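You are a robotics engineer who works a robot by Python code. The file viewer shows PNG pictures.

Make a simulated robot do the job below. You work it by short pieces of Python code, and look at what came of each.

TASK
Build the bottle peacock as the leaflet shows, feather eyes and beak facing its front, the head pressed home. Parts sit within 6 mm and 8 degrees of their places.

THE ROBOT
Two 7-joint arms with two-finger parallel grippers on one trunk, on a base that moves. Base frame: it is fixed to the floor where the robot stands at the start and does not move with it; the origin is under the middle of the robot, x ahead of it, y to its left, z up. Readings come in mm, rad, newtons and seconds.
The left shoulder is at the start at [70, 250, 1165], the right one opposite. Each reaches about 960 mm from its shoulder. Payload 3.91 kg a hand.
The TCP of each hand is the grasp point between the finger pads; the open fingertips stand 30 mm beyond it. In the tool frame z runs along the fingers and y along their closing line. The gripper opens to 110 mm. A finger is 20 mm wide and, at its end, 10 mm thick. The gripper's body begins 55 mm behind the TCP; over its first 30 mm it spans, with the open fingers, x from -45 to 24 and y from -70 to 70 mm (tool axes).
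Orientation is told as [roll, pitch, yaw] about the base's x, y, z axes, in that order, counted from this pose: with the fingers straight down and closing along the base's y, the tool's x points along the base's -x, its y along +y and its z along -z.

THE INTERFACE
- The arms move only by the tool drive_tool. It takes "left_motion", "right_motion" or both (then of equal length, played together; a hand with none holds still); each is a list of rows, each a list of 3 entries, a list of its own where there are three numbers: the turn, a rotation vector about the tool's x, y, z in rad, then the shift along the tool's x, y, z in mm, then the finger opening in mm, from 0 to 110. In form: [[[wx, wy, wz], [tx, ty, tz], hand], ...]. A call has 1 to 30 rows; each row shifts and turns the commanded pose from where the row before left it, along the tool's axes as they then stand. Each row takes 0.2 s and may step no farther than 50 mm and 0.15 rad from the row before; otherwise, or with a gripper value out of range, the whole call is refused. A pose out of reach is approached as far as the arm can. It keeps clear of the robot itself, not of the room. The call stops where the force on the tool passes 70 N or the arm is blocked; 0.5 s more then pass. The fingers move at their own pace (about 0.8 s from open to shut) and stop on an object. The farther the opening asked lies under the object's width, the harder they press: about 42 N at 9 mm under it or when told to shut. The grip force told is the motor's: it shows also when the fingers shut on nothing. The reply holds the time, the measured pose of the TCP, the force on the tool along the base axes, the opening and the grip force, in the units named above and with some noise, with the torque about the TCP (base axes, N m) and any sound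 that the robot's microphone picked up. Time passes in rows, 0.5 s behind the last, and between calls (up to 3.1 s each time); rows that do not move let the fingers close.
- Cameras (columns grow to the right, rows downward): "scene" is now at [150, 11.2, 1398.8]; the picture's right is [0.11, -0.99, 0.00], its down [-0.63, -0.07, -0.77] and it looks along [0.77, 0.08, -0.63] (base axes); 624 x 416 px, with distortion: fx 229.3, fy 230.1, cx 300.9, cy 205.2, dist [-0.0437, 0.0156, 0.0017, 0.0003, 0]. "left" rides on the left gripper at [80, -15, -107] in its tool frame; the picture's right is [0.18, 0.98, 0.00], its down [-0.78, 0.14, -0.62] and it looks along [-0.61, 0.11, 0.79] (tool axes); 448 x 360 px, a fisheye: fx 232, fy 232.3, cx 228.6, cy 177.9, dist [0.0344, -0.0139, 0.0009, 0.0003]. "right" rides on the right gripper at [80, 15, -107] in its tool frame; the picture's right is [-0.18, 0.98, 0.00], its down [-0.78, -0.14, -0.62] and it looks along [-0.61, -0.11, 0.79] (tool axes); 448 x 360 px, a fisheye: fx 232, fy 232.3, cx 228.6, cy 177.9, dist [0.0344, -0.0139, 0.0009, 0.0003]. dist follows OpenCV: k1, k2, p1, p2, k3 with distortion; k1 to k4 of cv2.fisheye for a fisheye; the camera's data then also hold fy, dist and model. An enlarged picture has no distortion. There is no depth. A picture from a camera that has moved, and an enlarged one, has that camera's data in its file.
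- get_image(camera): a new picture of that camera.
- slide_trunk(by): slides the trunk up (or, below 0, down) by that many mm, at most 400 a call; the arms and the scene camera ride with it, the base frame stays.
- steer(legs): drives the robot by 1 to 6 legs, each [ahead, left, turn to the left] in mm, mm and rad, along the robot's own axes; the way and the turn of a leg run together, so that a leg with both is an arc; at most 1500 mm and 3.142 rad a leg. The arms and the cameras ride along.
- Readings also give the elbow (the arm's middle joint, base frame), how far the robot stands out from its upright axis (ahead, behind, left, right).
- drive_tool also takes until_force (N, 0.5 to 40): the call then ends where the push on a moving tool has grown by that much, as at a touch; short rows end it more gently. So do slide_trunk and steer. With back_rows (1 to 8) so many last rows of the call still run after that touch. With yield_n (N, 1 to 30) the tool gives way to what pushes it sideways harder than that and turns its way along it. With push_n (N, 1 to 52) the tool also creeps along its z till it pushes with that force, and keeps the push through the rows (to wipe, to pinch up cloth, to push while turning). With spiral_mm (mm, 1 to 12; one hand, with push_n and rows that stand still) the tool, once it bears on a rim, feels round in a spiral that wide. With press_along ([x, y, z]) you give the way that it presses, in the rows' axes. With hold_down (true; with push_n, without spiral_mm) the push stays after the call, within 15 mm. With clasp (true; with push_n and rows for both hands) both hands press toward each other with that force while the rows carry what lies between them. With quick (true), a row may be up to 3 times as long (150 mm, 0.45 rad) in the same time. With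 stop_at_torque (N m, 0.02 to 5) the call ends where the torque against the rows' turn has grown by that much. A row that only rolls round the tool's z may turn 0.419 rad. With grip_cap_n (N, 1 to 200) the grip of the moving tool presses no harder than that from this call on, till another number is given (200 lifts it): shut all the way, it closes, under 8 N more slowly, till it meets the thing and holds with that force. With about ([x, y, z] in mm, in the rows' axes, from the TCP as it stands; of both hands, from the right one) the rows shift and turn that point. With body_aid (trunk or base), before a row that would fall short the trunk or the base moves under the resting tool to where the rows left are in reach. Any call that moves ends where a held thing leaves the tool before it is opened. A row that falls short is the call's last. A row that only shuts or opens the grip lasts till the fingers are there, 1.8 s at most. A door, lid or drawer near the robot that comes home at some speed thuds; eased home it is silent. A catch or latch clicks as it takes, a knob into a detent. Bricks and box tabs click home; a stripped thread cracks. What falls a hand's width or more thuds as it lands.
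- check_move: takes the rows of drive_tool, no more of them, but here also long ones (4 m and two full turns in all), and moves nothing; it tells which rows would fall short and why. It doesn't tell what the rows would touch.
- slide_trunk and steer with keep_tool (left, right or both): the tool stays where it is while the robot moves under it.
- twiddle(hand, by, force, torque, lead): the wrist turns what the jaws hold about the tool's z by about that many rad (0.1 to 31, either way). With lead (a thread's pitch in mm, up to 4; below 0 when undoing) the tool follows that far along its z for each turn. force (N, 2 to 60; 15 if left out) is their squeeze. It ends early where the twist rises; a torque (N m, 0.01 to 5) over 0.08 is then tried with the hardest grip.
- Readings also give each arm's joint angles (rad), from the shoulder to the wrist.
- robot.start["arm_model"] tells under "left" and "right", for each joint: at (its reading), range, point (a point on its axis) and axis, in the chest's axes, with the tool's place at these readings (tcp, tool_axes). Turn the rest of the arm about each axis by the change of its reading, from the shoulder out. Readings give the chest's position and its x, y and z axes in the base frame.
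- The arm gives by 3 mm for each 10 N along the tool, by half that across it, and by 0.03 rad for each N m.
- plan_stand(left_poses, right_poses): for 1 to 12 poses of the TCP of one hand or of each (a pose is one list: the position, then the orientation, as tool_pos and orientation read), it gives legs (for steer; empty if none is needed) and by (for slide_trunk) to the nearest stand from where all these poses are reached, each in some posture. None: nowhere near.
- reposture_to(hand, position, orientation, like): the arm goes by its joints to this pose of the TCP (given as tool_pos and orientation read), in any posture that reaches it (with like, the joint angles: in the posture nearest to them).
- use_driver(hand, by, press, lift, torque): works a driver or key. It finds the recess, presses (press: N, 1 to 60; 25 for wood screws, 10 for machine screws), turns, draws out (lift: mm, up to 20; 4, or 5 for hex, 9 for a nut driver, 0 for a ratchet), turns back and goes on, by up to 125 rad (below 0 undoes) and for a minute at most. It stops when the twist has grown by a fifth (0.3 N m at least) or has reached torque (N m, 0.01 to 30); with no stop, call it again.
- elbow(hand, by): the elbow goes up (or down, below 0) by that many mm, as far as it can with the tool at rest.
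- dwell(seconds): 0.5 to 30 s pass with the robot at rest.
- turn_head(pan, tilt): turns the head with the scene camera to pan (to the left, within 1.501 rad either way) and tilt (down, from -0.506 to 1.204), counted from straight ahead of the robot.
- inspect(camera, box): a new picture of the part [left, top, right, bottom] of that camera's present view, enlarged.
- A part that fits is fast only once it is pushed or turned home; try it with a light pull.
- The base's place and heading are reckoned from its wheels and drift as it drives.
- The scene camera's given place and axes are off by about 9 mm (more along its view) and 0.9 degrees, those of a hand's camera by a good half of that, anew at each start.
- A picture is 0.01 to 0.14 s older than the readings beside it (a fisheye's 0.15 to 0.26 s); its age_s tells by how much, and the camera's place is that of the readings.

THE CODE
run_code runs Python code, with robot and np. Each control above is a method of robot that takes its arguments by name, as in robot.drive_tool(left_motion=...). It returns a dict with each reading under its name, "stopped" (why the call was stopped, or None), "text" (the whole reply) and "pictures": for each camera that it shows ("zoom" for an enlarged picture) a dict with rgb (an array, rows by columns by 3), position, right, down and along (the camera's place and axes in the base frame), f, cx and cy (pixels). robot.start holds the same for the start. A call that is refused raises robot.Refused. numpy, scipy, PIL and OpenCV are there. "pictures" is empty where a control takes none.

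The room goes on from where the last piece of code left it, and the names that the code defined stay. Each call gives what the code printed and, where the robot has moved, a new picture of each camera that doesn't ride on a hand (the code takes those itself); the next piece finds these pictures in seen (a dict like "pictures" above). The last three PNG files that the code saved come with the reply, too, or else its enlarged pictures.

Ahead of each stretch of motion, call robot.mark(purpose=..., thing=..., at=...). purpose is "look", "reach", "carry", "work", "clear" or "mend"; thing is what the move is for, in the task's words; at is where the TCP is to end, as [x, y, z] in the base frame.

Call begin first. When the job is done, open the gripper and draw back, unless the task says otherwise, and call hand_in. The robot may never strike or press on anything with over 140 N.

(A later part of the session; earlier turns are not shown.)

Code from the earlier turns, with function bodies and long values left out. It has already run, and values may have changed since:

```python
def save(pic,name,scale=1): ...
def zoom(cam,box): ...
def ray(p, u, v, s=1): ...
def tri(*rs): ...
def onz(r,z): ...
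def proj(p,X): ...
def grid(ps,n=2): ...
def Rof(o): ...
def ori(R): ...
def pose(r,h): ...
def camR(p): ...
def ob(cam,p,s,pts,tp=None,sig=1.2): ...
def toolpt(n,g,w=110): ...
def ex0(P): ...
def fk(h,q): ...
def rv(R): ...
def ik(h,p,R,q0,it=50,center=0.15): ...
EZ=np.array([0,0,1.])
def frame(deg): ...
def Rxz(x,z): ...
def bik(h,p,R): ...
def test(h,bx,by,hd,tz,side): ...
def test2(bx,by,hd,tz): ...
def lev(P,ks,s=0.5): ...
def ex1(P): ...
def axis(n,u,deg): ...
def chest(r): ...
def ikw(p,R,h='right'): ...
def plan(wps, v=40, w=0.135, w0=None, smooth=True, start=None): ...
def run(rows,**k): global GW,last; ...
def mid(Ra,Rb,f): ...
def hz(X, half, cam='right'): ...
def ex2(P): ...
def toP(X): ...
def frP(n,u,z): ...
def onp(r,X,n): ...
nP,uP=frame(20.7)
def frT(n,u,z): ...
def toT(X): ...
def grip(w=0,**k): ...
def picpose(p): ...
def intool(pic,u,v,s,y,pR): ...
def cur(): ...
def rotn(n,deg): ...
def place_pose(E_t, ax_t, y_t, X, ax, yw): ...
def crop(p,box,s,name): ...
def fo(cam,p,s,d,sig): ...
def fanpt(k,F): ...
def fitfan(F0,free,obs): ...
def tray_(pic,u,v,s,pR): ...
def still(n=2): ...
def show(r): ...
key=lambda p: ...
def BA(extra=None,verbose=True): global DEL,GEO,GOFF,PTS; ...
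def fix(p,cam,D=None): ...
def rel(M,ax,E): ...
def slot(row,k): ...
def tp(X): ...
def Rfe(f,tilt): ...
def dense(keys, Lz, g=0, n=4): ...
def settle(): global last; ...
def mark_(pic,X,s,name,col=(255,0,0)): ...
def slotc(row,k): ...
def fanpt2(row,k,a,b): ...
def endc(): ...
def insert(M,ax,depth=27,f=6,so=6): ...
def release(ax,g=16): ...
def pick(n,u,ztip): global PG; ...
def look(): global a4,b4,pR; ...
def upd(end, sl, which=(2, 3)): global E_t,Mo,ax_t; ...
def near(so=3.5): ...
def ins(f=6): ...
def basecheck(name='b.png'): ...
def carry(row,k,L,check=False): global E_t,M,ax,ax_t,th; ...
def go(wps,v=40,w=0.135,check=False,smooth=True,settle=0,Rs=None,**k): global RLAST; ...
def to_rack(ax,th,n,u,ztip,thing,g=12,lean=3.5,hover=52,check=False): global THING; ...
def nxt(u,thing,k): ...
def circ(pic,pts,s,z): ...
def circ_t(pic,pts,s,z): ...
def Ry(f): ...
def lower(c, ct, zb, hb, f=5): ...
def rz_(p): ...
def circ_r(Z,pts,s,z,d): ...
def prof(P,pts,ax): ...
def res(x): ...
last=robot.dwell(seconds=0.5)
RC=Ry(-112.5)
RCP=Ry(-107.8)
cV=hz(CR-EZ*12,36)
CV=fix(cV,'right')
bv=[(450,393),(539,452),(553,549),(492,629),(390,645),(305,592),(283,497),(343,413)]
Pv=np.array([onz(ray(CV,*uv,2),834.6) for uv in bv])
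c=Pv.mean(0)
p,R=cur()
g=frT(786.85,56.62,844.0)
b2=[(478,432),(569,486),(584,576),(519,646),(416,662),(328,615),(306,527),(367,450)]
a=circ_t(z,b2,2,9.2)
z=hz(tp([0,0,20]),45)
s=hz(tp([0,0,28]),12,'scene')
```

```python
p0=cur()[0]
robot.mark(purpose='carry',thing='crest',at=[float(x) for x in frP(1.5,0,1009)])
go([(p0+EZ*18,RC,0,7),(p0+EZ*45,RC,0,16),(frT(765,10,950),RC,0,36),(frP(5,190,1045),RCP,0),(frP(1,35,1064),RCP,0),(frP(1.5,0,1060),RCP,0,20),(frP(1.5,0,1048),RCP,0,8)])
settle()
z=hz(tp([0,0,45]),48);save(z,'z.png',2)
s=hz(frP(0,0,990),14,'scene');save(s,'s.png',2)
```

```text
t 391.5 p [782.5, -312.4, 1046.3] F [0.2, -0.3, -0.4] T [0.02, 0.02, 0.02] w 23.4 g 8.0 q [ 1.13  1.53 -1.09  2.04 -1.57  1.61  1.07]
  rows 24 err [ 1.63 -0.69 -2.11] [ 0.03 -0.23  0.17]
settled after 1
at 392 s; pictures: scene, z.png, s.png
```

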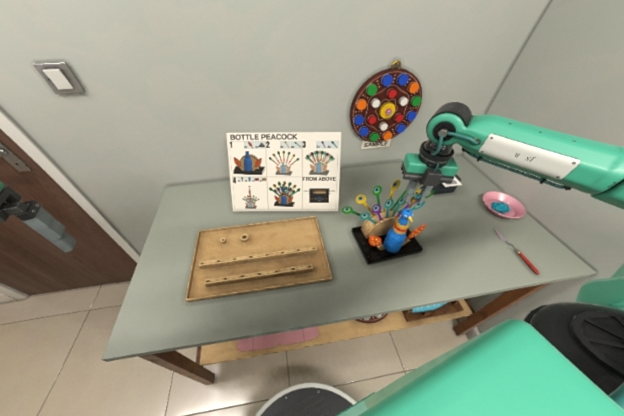

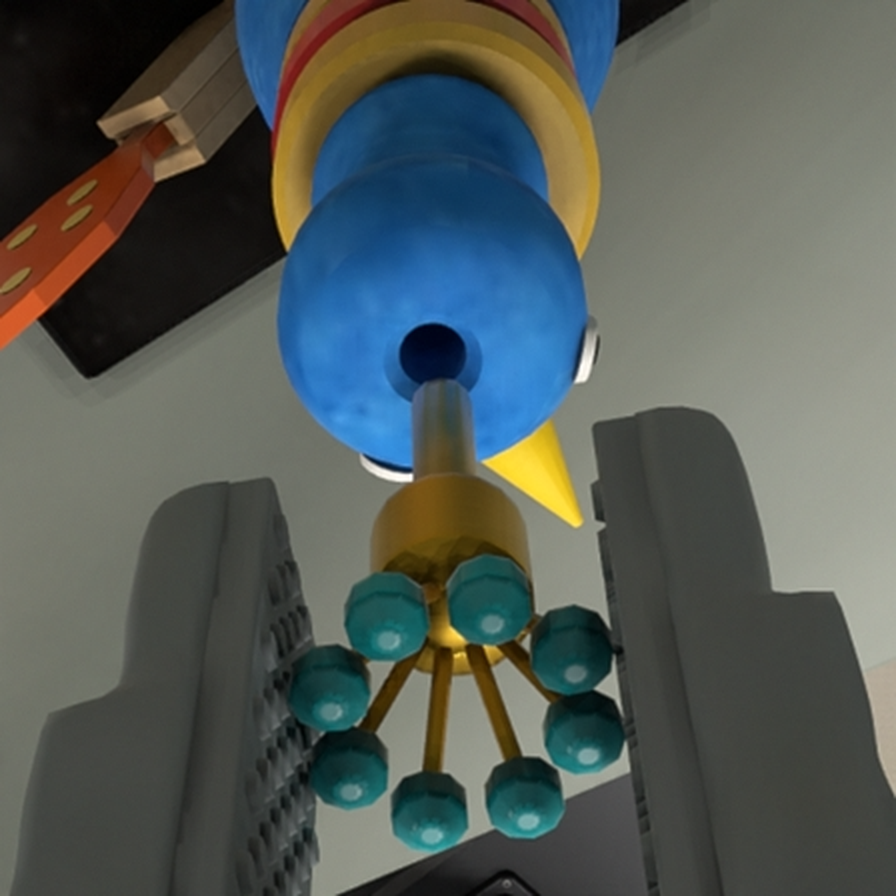

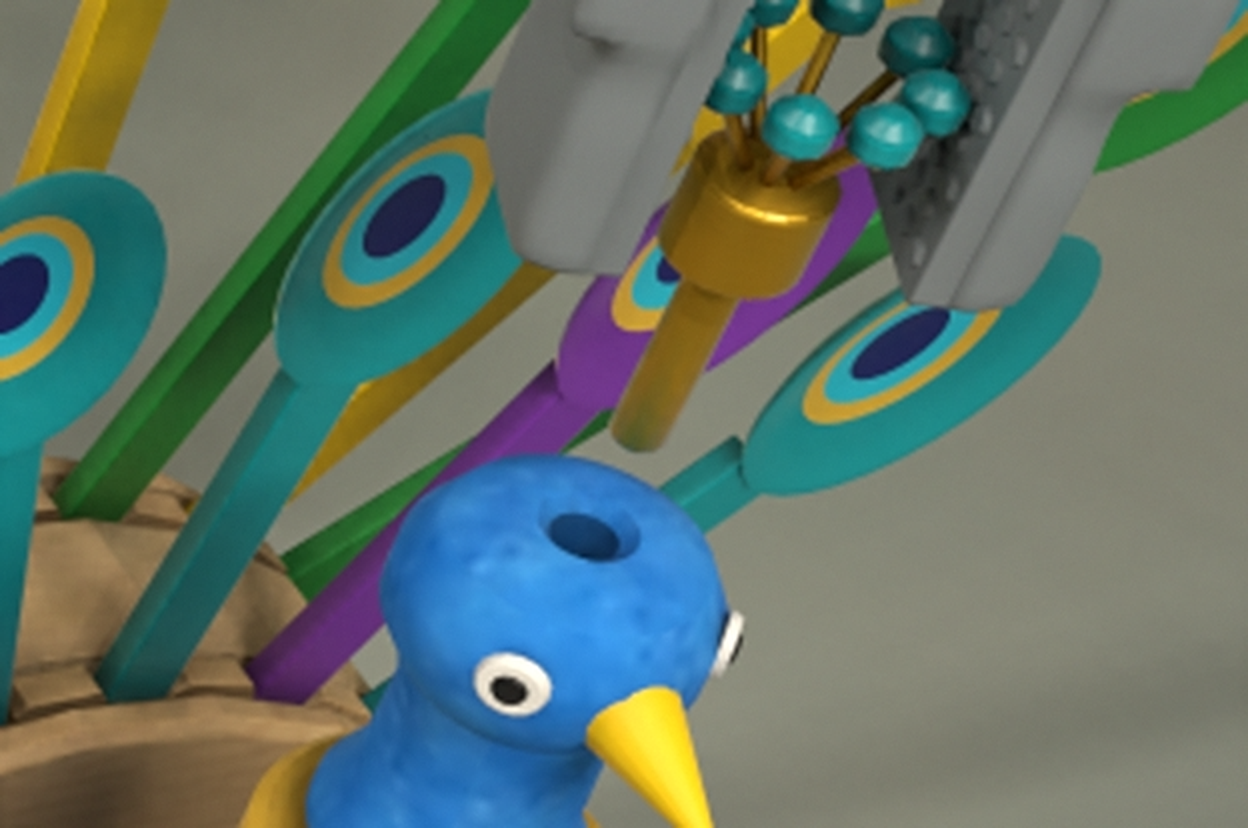

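```python
Z=fix(z,'right');S=fix(s,'scene')
Xh,e=tri(ray(Z,433,362,2),ray(S,590,528,2));print('hole',toP(Xh),e)
Xp,e=tri(ray(Z,440,402,2),ray(S,640,432,2));print('pin',toP(Xp),e)
Xb,e=tri(ray(Z,429,811,2),ray(S,886,135,2));print('bead',toP(Xb),e)
Xb,e=tri(ray(Z,525,797,2),ray(S,800,126,2));print('bead',toP(Xb),e)
b3=[(490,600),(572,649),(584,732),(525,797),(429,811),(349,768),(329,688),(385,615)]
a=circ_t(z,b3,2,9.3);print(a,toP(tp(a[0])))
a=circ_t(z,[(371,545),(385,500),(448,474),(505,493),(527,540)],2,33.9);print(a,toP(tp(a[0])))
for zz in (974,975.3):
    c=circ(Z,[(384,364),(482,362),(433,321),(400,391),(468,390)],2,zz);print(toP(c[0]),c[1:])
    c=circ(Z,[(313,190),(330,125),(375,87),(428,74),(485,90),(530,135),(548,195)],2,zz-46);print('flange',toP(c[0]),c[1:])
print(toP(cur()[0]))
```

```text
hole [  1.12  -0.09 974.76] [1.2, 1.2]
pin [  2.16  -1.54 986.94] [1.3, 1.3]
bead [  -7.23    2.17 1037.16] [4.6, 4.6]
bead [  -6.21    0.91 1035.02] [2.3, 2.3]
(array([-0.18,  0.15,  9.3 ]), np.float64(18.97), np.float64(0.06)) [   2.61   -1.23 1036.69]
(array([-0.54, -0.21, 33.9 ]), np.float64(12.83), np.float64(0.11)) [   2.52   -0.77 1012.09]
[  1.56   1.   974.  ] (np.float64(9.07), np.float64(0.25))
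flange [  1.32   1.38 928.  ] (np.float64(27.01), np.float64(0.23))
[  2.07   0.68 975.3 ] (np.float64(9.01), np.float64(0.25))
flange [  1.73   1.13 929.3 ] (np.float64(26.86), np.float64(0.23))
[   2.8    -1.15 1045.99]
at 392 s; pictures: none, as the robot has not moved
```

```python
p0=cur()[0];pxy=p0-nP*0.9+uP*1.45;pxy[2]=0
go([(pxy+EZ*1039,RCP,0,3.5),(pxy+EZ*1029,RCP,0,2.5),(pxy+EZ*1014,RCP,0,4),(pxy+EZ*1006,RCP,0,1.6)],until_force=3,smooth=False)
print(toP(cur()[0]))
z=hz(tp([0,0,30]),48);save(z,'z.png',2)
s=hz(frP(0,0,980),14,'scene');save(s,'s.png',2)
```

```text
t 394.9 p [780.0, -311.4, 1014.8] F [-0.2, 0.7, -0.1] T [0.03, 0.01, -0.01] w 23.4 g 8.5 q [ 1.08  1.53 -1.12  2.05 -1.61  1.53  1.08]
  >> ["stopped in row 12 (right hand): the force on the tool changed by as much as was asked; the commanded pose now lies on the row's line, as far along as "]
  rows 15 err [ 0.64 -0.13  9.17] [ 0.02 -0.17  0.17]
[   2.46   -0.05 1015.17]
at 395 s; pictures: scene, z.png, s.png
```

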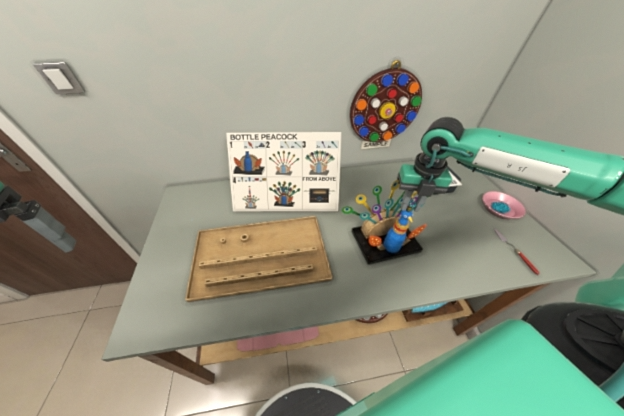

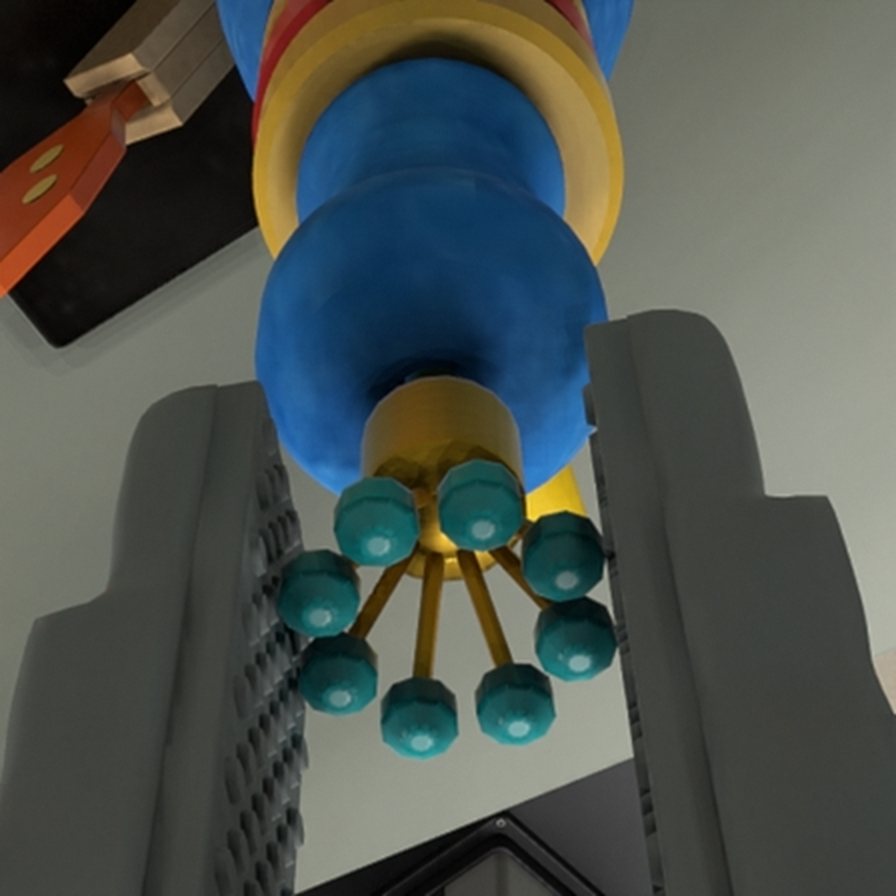

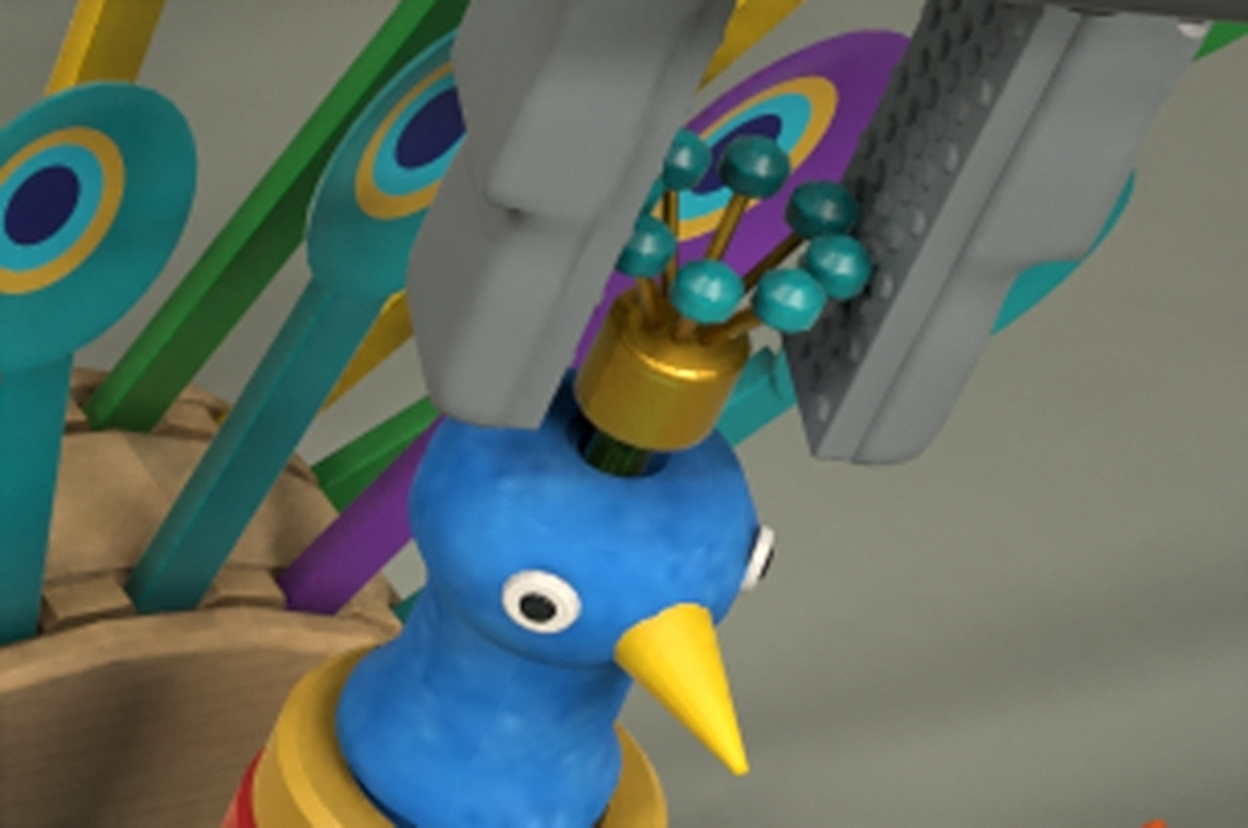

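```python
a=zoom('scene',[277,182,292,196]);save(a,'a.png',2)
b=zoom('scene',[268,176,304,210]);save(b,'b.png',2)
print(a['rgb'].shape)
```

```text
(414, 624, 3)
at 395 s; pictures: a.png, b.png
```

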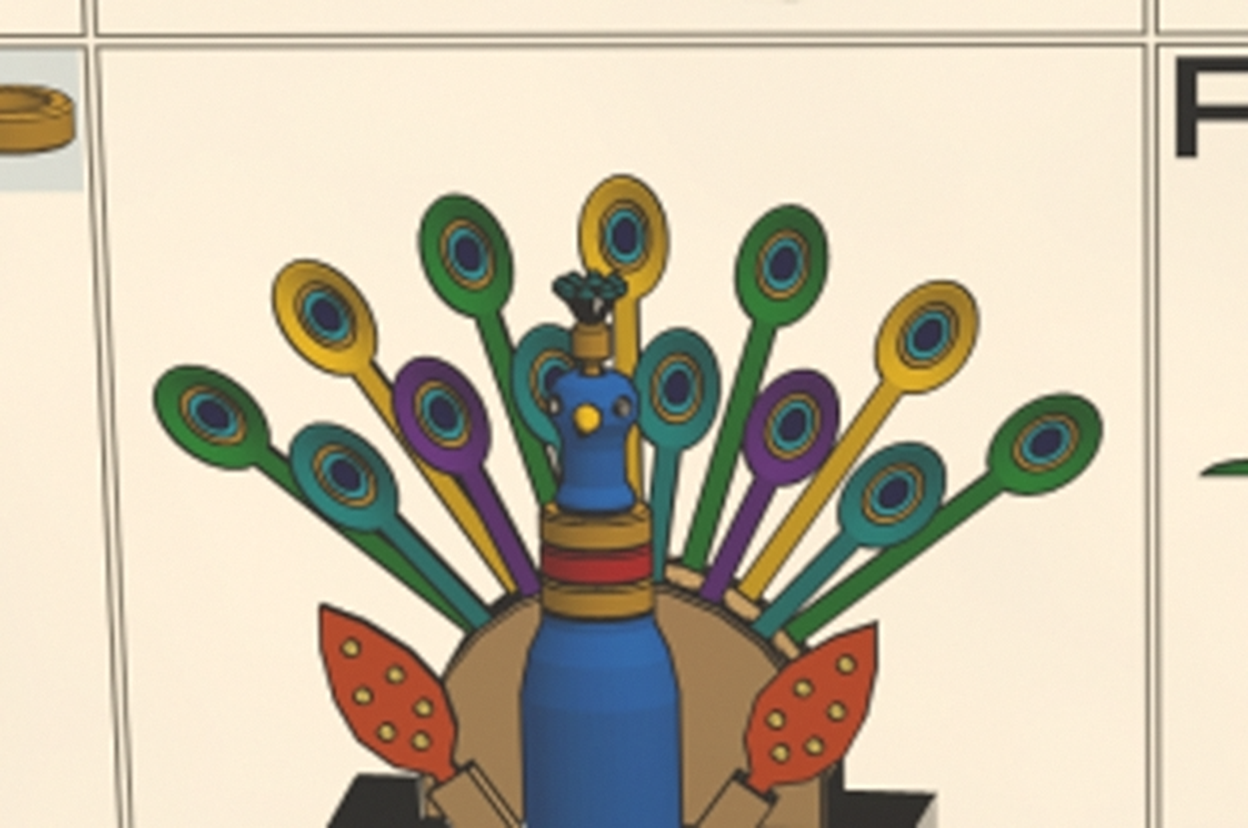

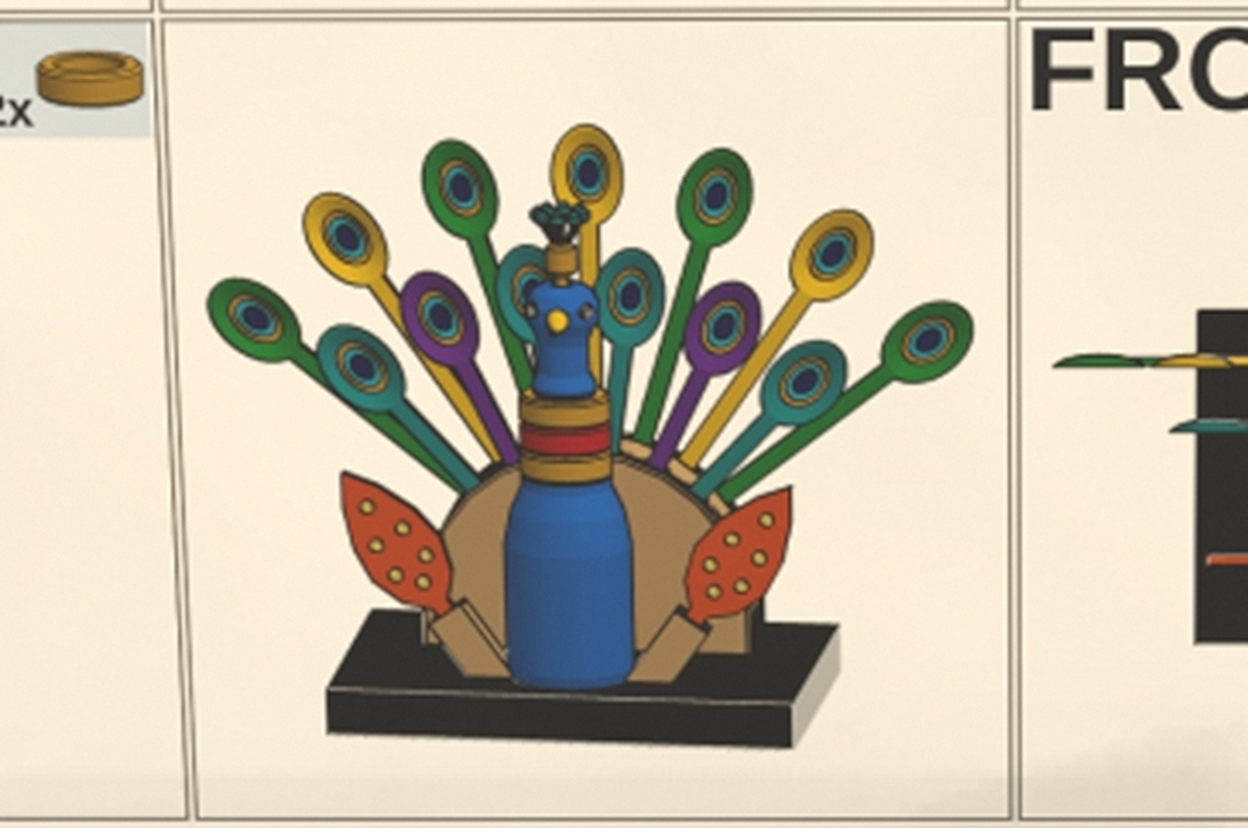

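```python
p0=cur()[0];end=frP(-150,-110,1125)
robot.mark(purpose='clear',thing='crest',at=[float(x) for x in end])
grip(44)
zr=hz(tp([0,0,30]),48);save(zr,'z.png',2)
go([(p0+EZ*30,RCP,44,14),(p0+EZ*65,RCP,50,25),(end,RCP,80)],Rs=RCP,grip_cap_n=200)
s=hz(frP(0,0,965),18,'scene');save(s,'s.png',2)
b=basecheck()
```

```text
t 395.6 p [780.2, -311.6, 1014.7] F [0.8, -0.8, -0.2] T [0.01, -0.02, -0.02] w 43.4 g 0.1 q [ 1.08  1.53 -1.12  2.04 -1.61  1.54  1.07]
t 398.5 p [674.9, -466.4, 1125.2] F [0.2, 0.2, -0.1] T [0.01, -0.01, -0.03] w 79.6 g 0.0 q [ 1.23  2.09 -1.1   2.21 -1.33  1.6   0.72]
  rows 10 err [-2.   -0.47 -0.53] [0.29 0.06 0.24]
dFL [0.17 0.39 0.  ] dML [0.06 0.17 0.  ] dFR [-0.01 -0.08  0.  ]
at 398 s; pictures: scene, z.png, s.png, b.png
```

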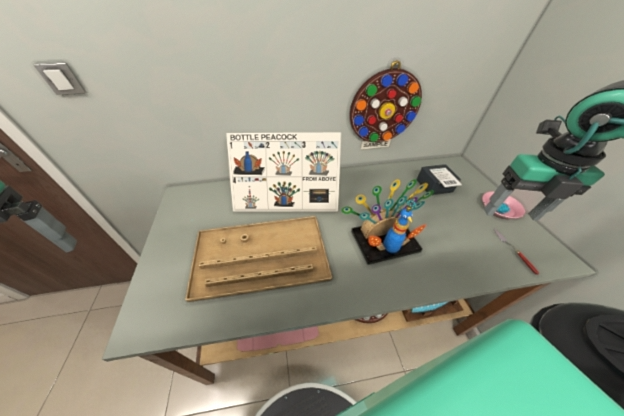

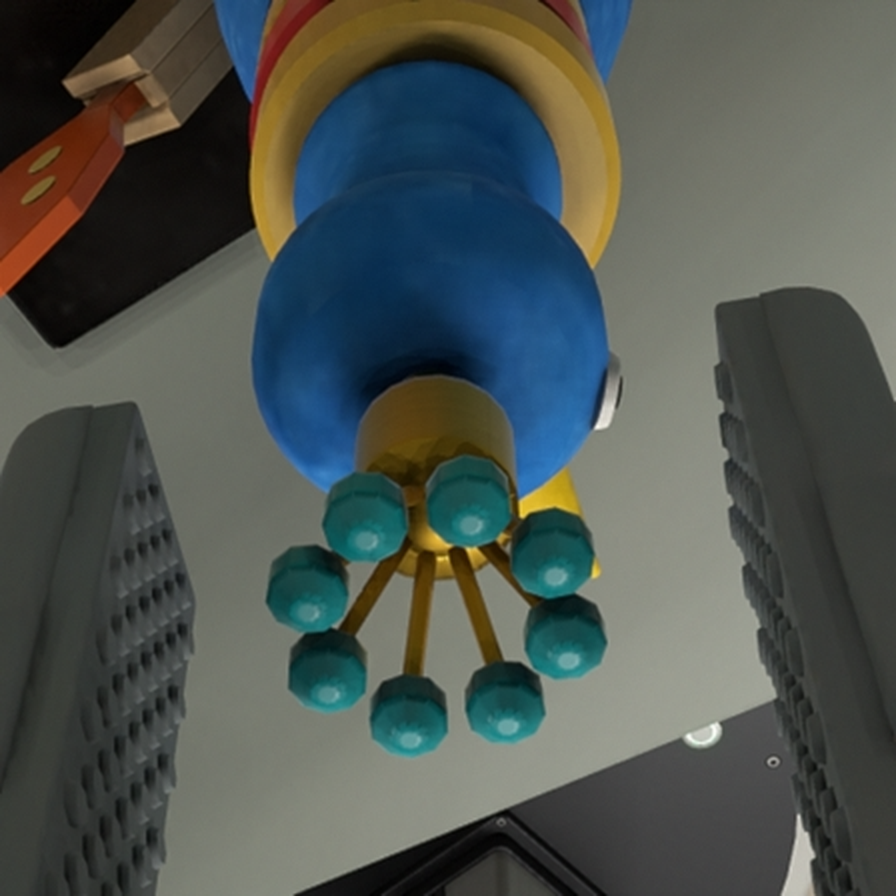

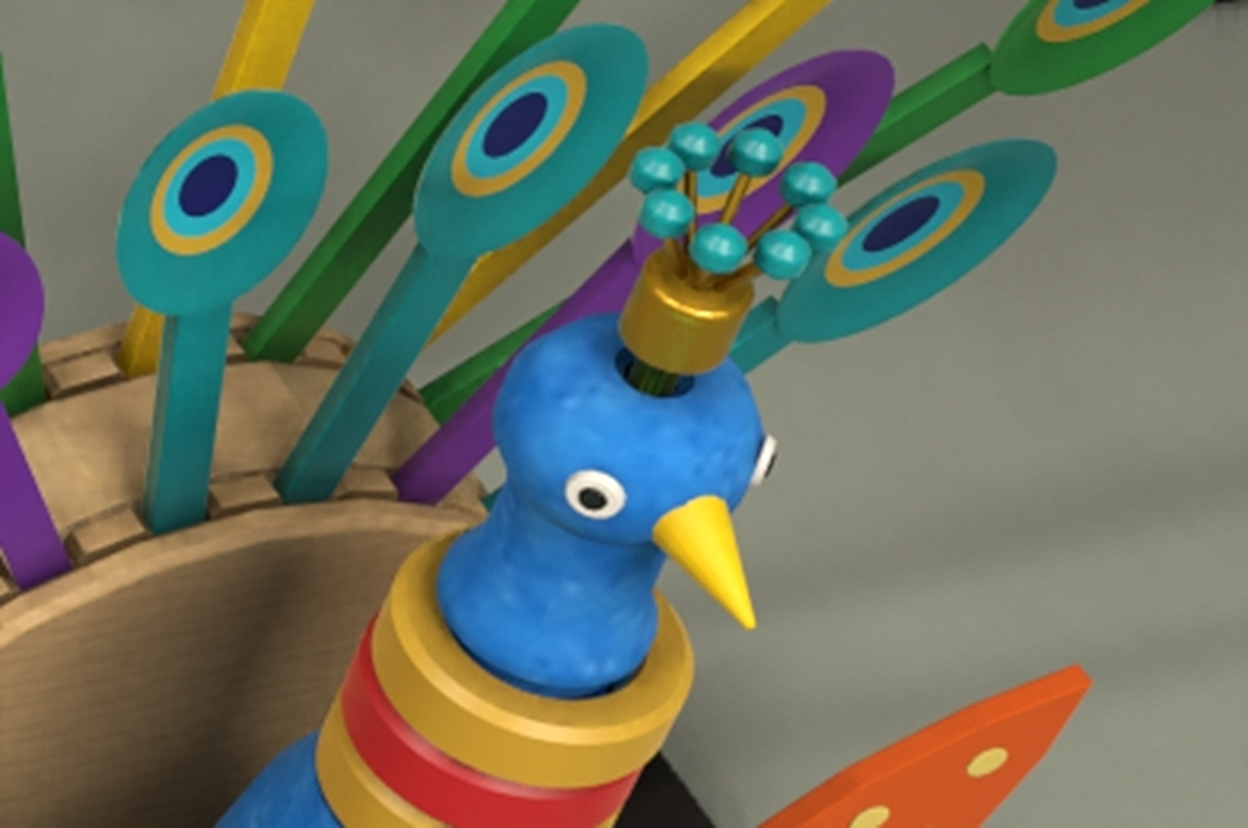

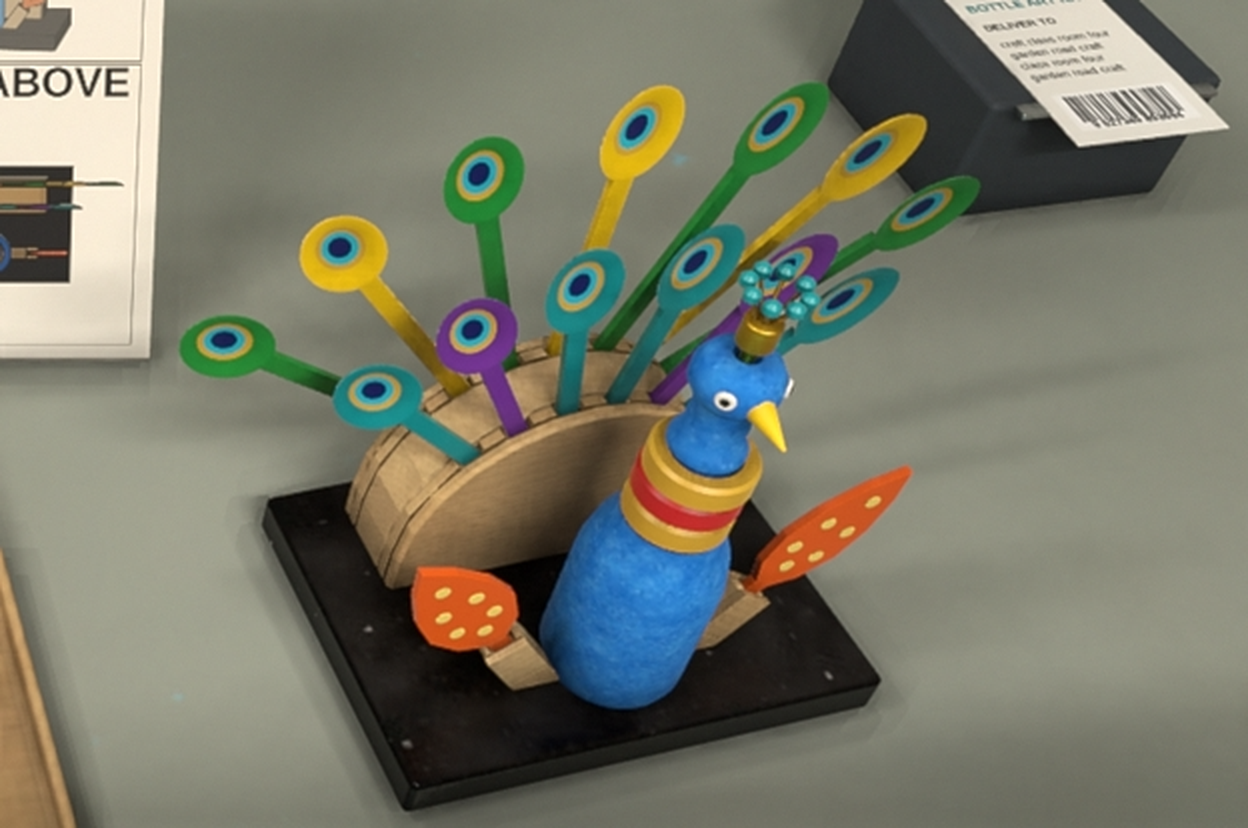

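```python
SF=fix(s,'scene')
h_=onz(ray(Z,433,362,2),975.3);b_=onz(ray(Z,581,526,2),975.3-15);d=b_-h_
print('beak from front (hand)',np.degrees(np.arctan2(d@uP,-(d@nP))),np.linalg.norm(d[:2]))
h_=onz(ray(SF,655,370,2),975.3);b_=onz(ray(SF,752,628,2),975.3-15);d=b_-h_
print('beak from front (scene)',np.degrees(np.arctan2(d@uP,-(d@nP))),np.linalg.norm(d[:2]))
bb=[(657,168),(694,145),(756,151),(808,184),(820,228),(784,254),(718,247),(666,213)]
c=circ(SF,bb,2,1005.9);print('beads',toP(c[0]),c[1:],'hole',toP(h_))
ZR=fix(zr,'right');c=circ(ZR,[(468,501),(552,552),(566,637),(505,702),(409,715),(328,670),(307,587),(365,517)],2,1005.7);print(toP(c[0]),c[1:])
f=circ(ZR,[(295,195),(312,120),(365,76),(428,61),(495,80),(545,130),(562,195)],2,929.3);print(toP(f[0]),f[1:])
w=zoom('scene',[170,110,540,310]);save(w,'w.png',2)
```

```text
beak from front (hand) 0.483281619901984 31.0585466506542
beak from front (scene) 0.04610923761747423 30.44207079803204
beads [  -0.53   -0.04 1005.9 ] (np.float64(19.22), np.float64(0.08)) hole [ -0.38  -0.01 975.3 ]
[   2.98    0.17 1005.7 ] (np.float64(18.96), np.float64(0.07))
[  2.14   0.82 929.3 ] (np.float64(27.03), np.float64(0.23))
at 398 s; pictures: w.png
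```

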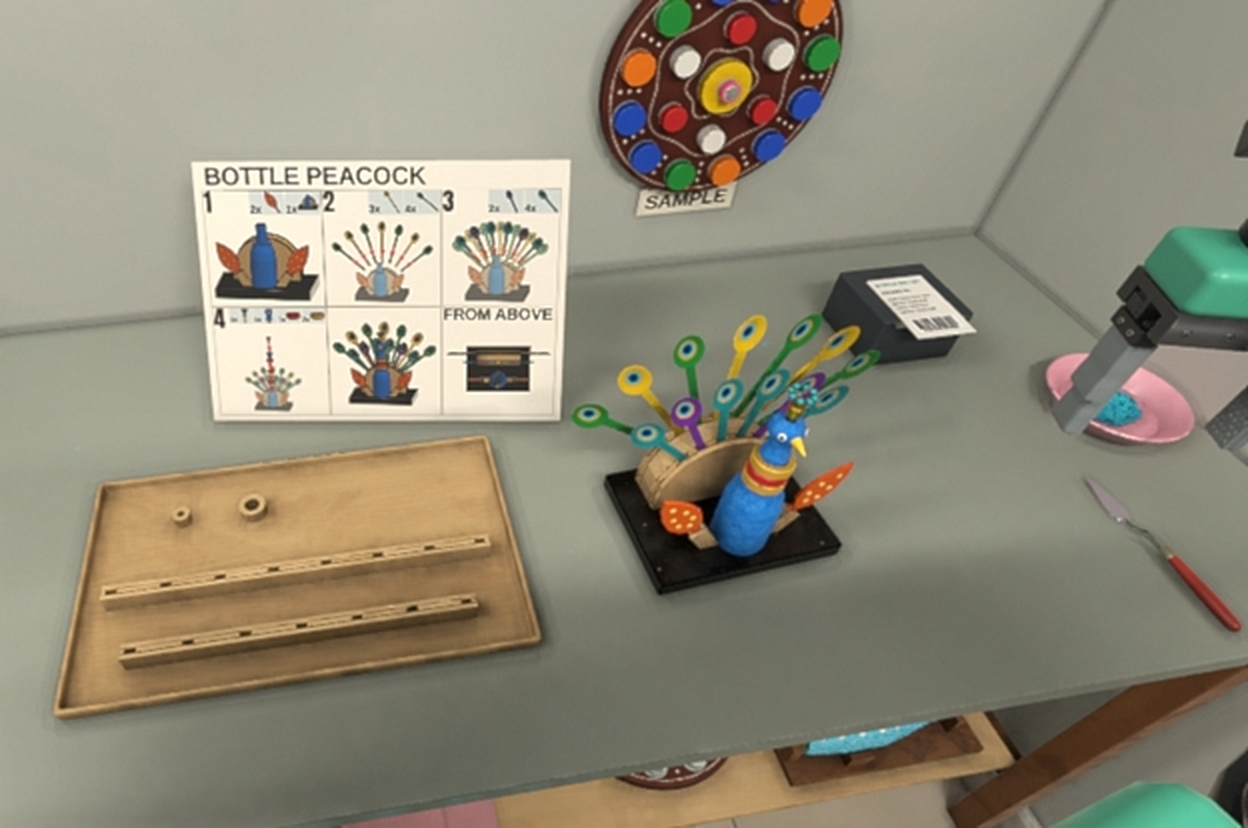

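Request:
hand_in()

```text
Handed in.
```

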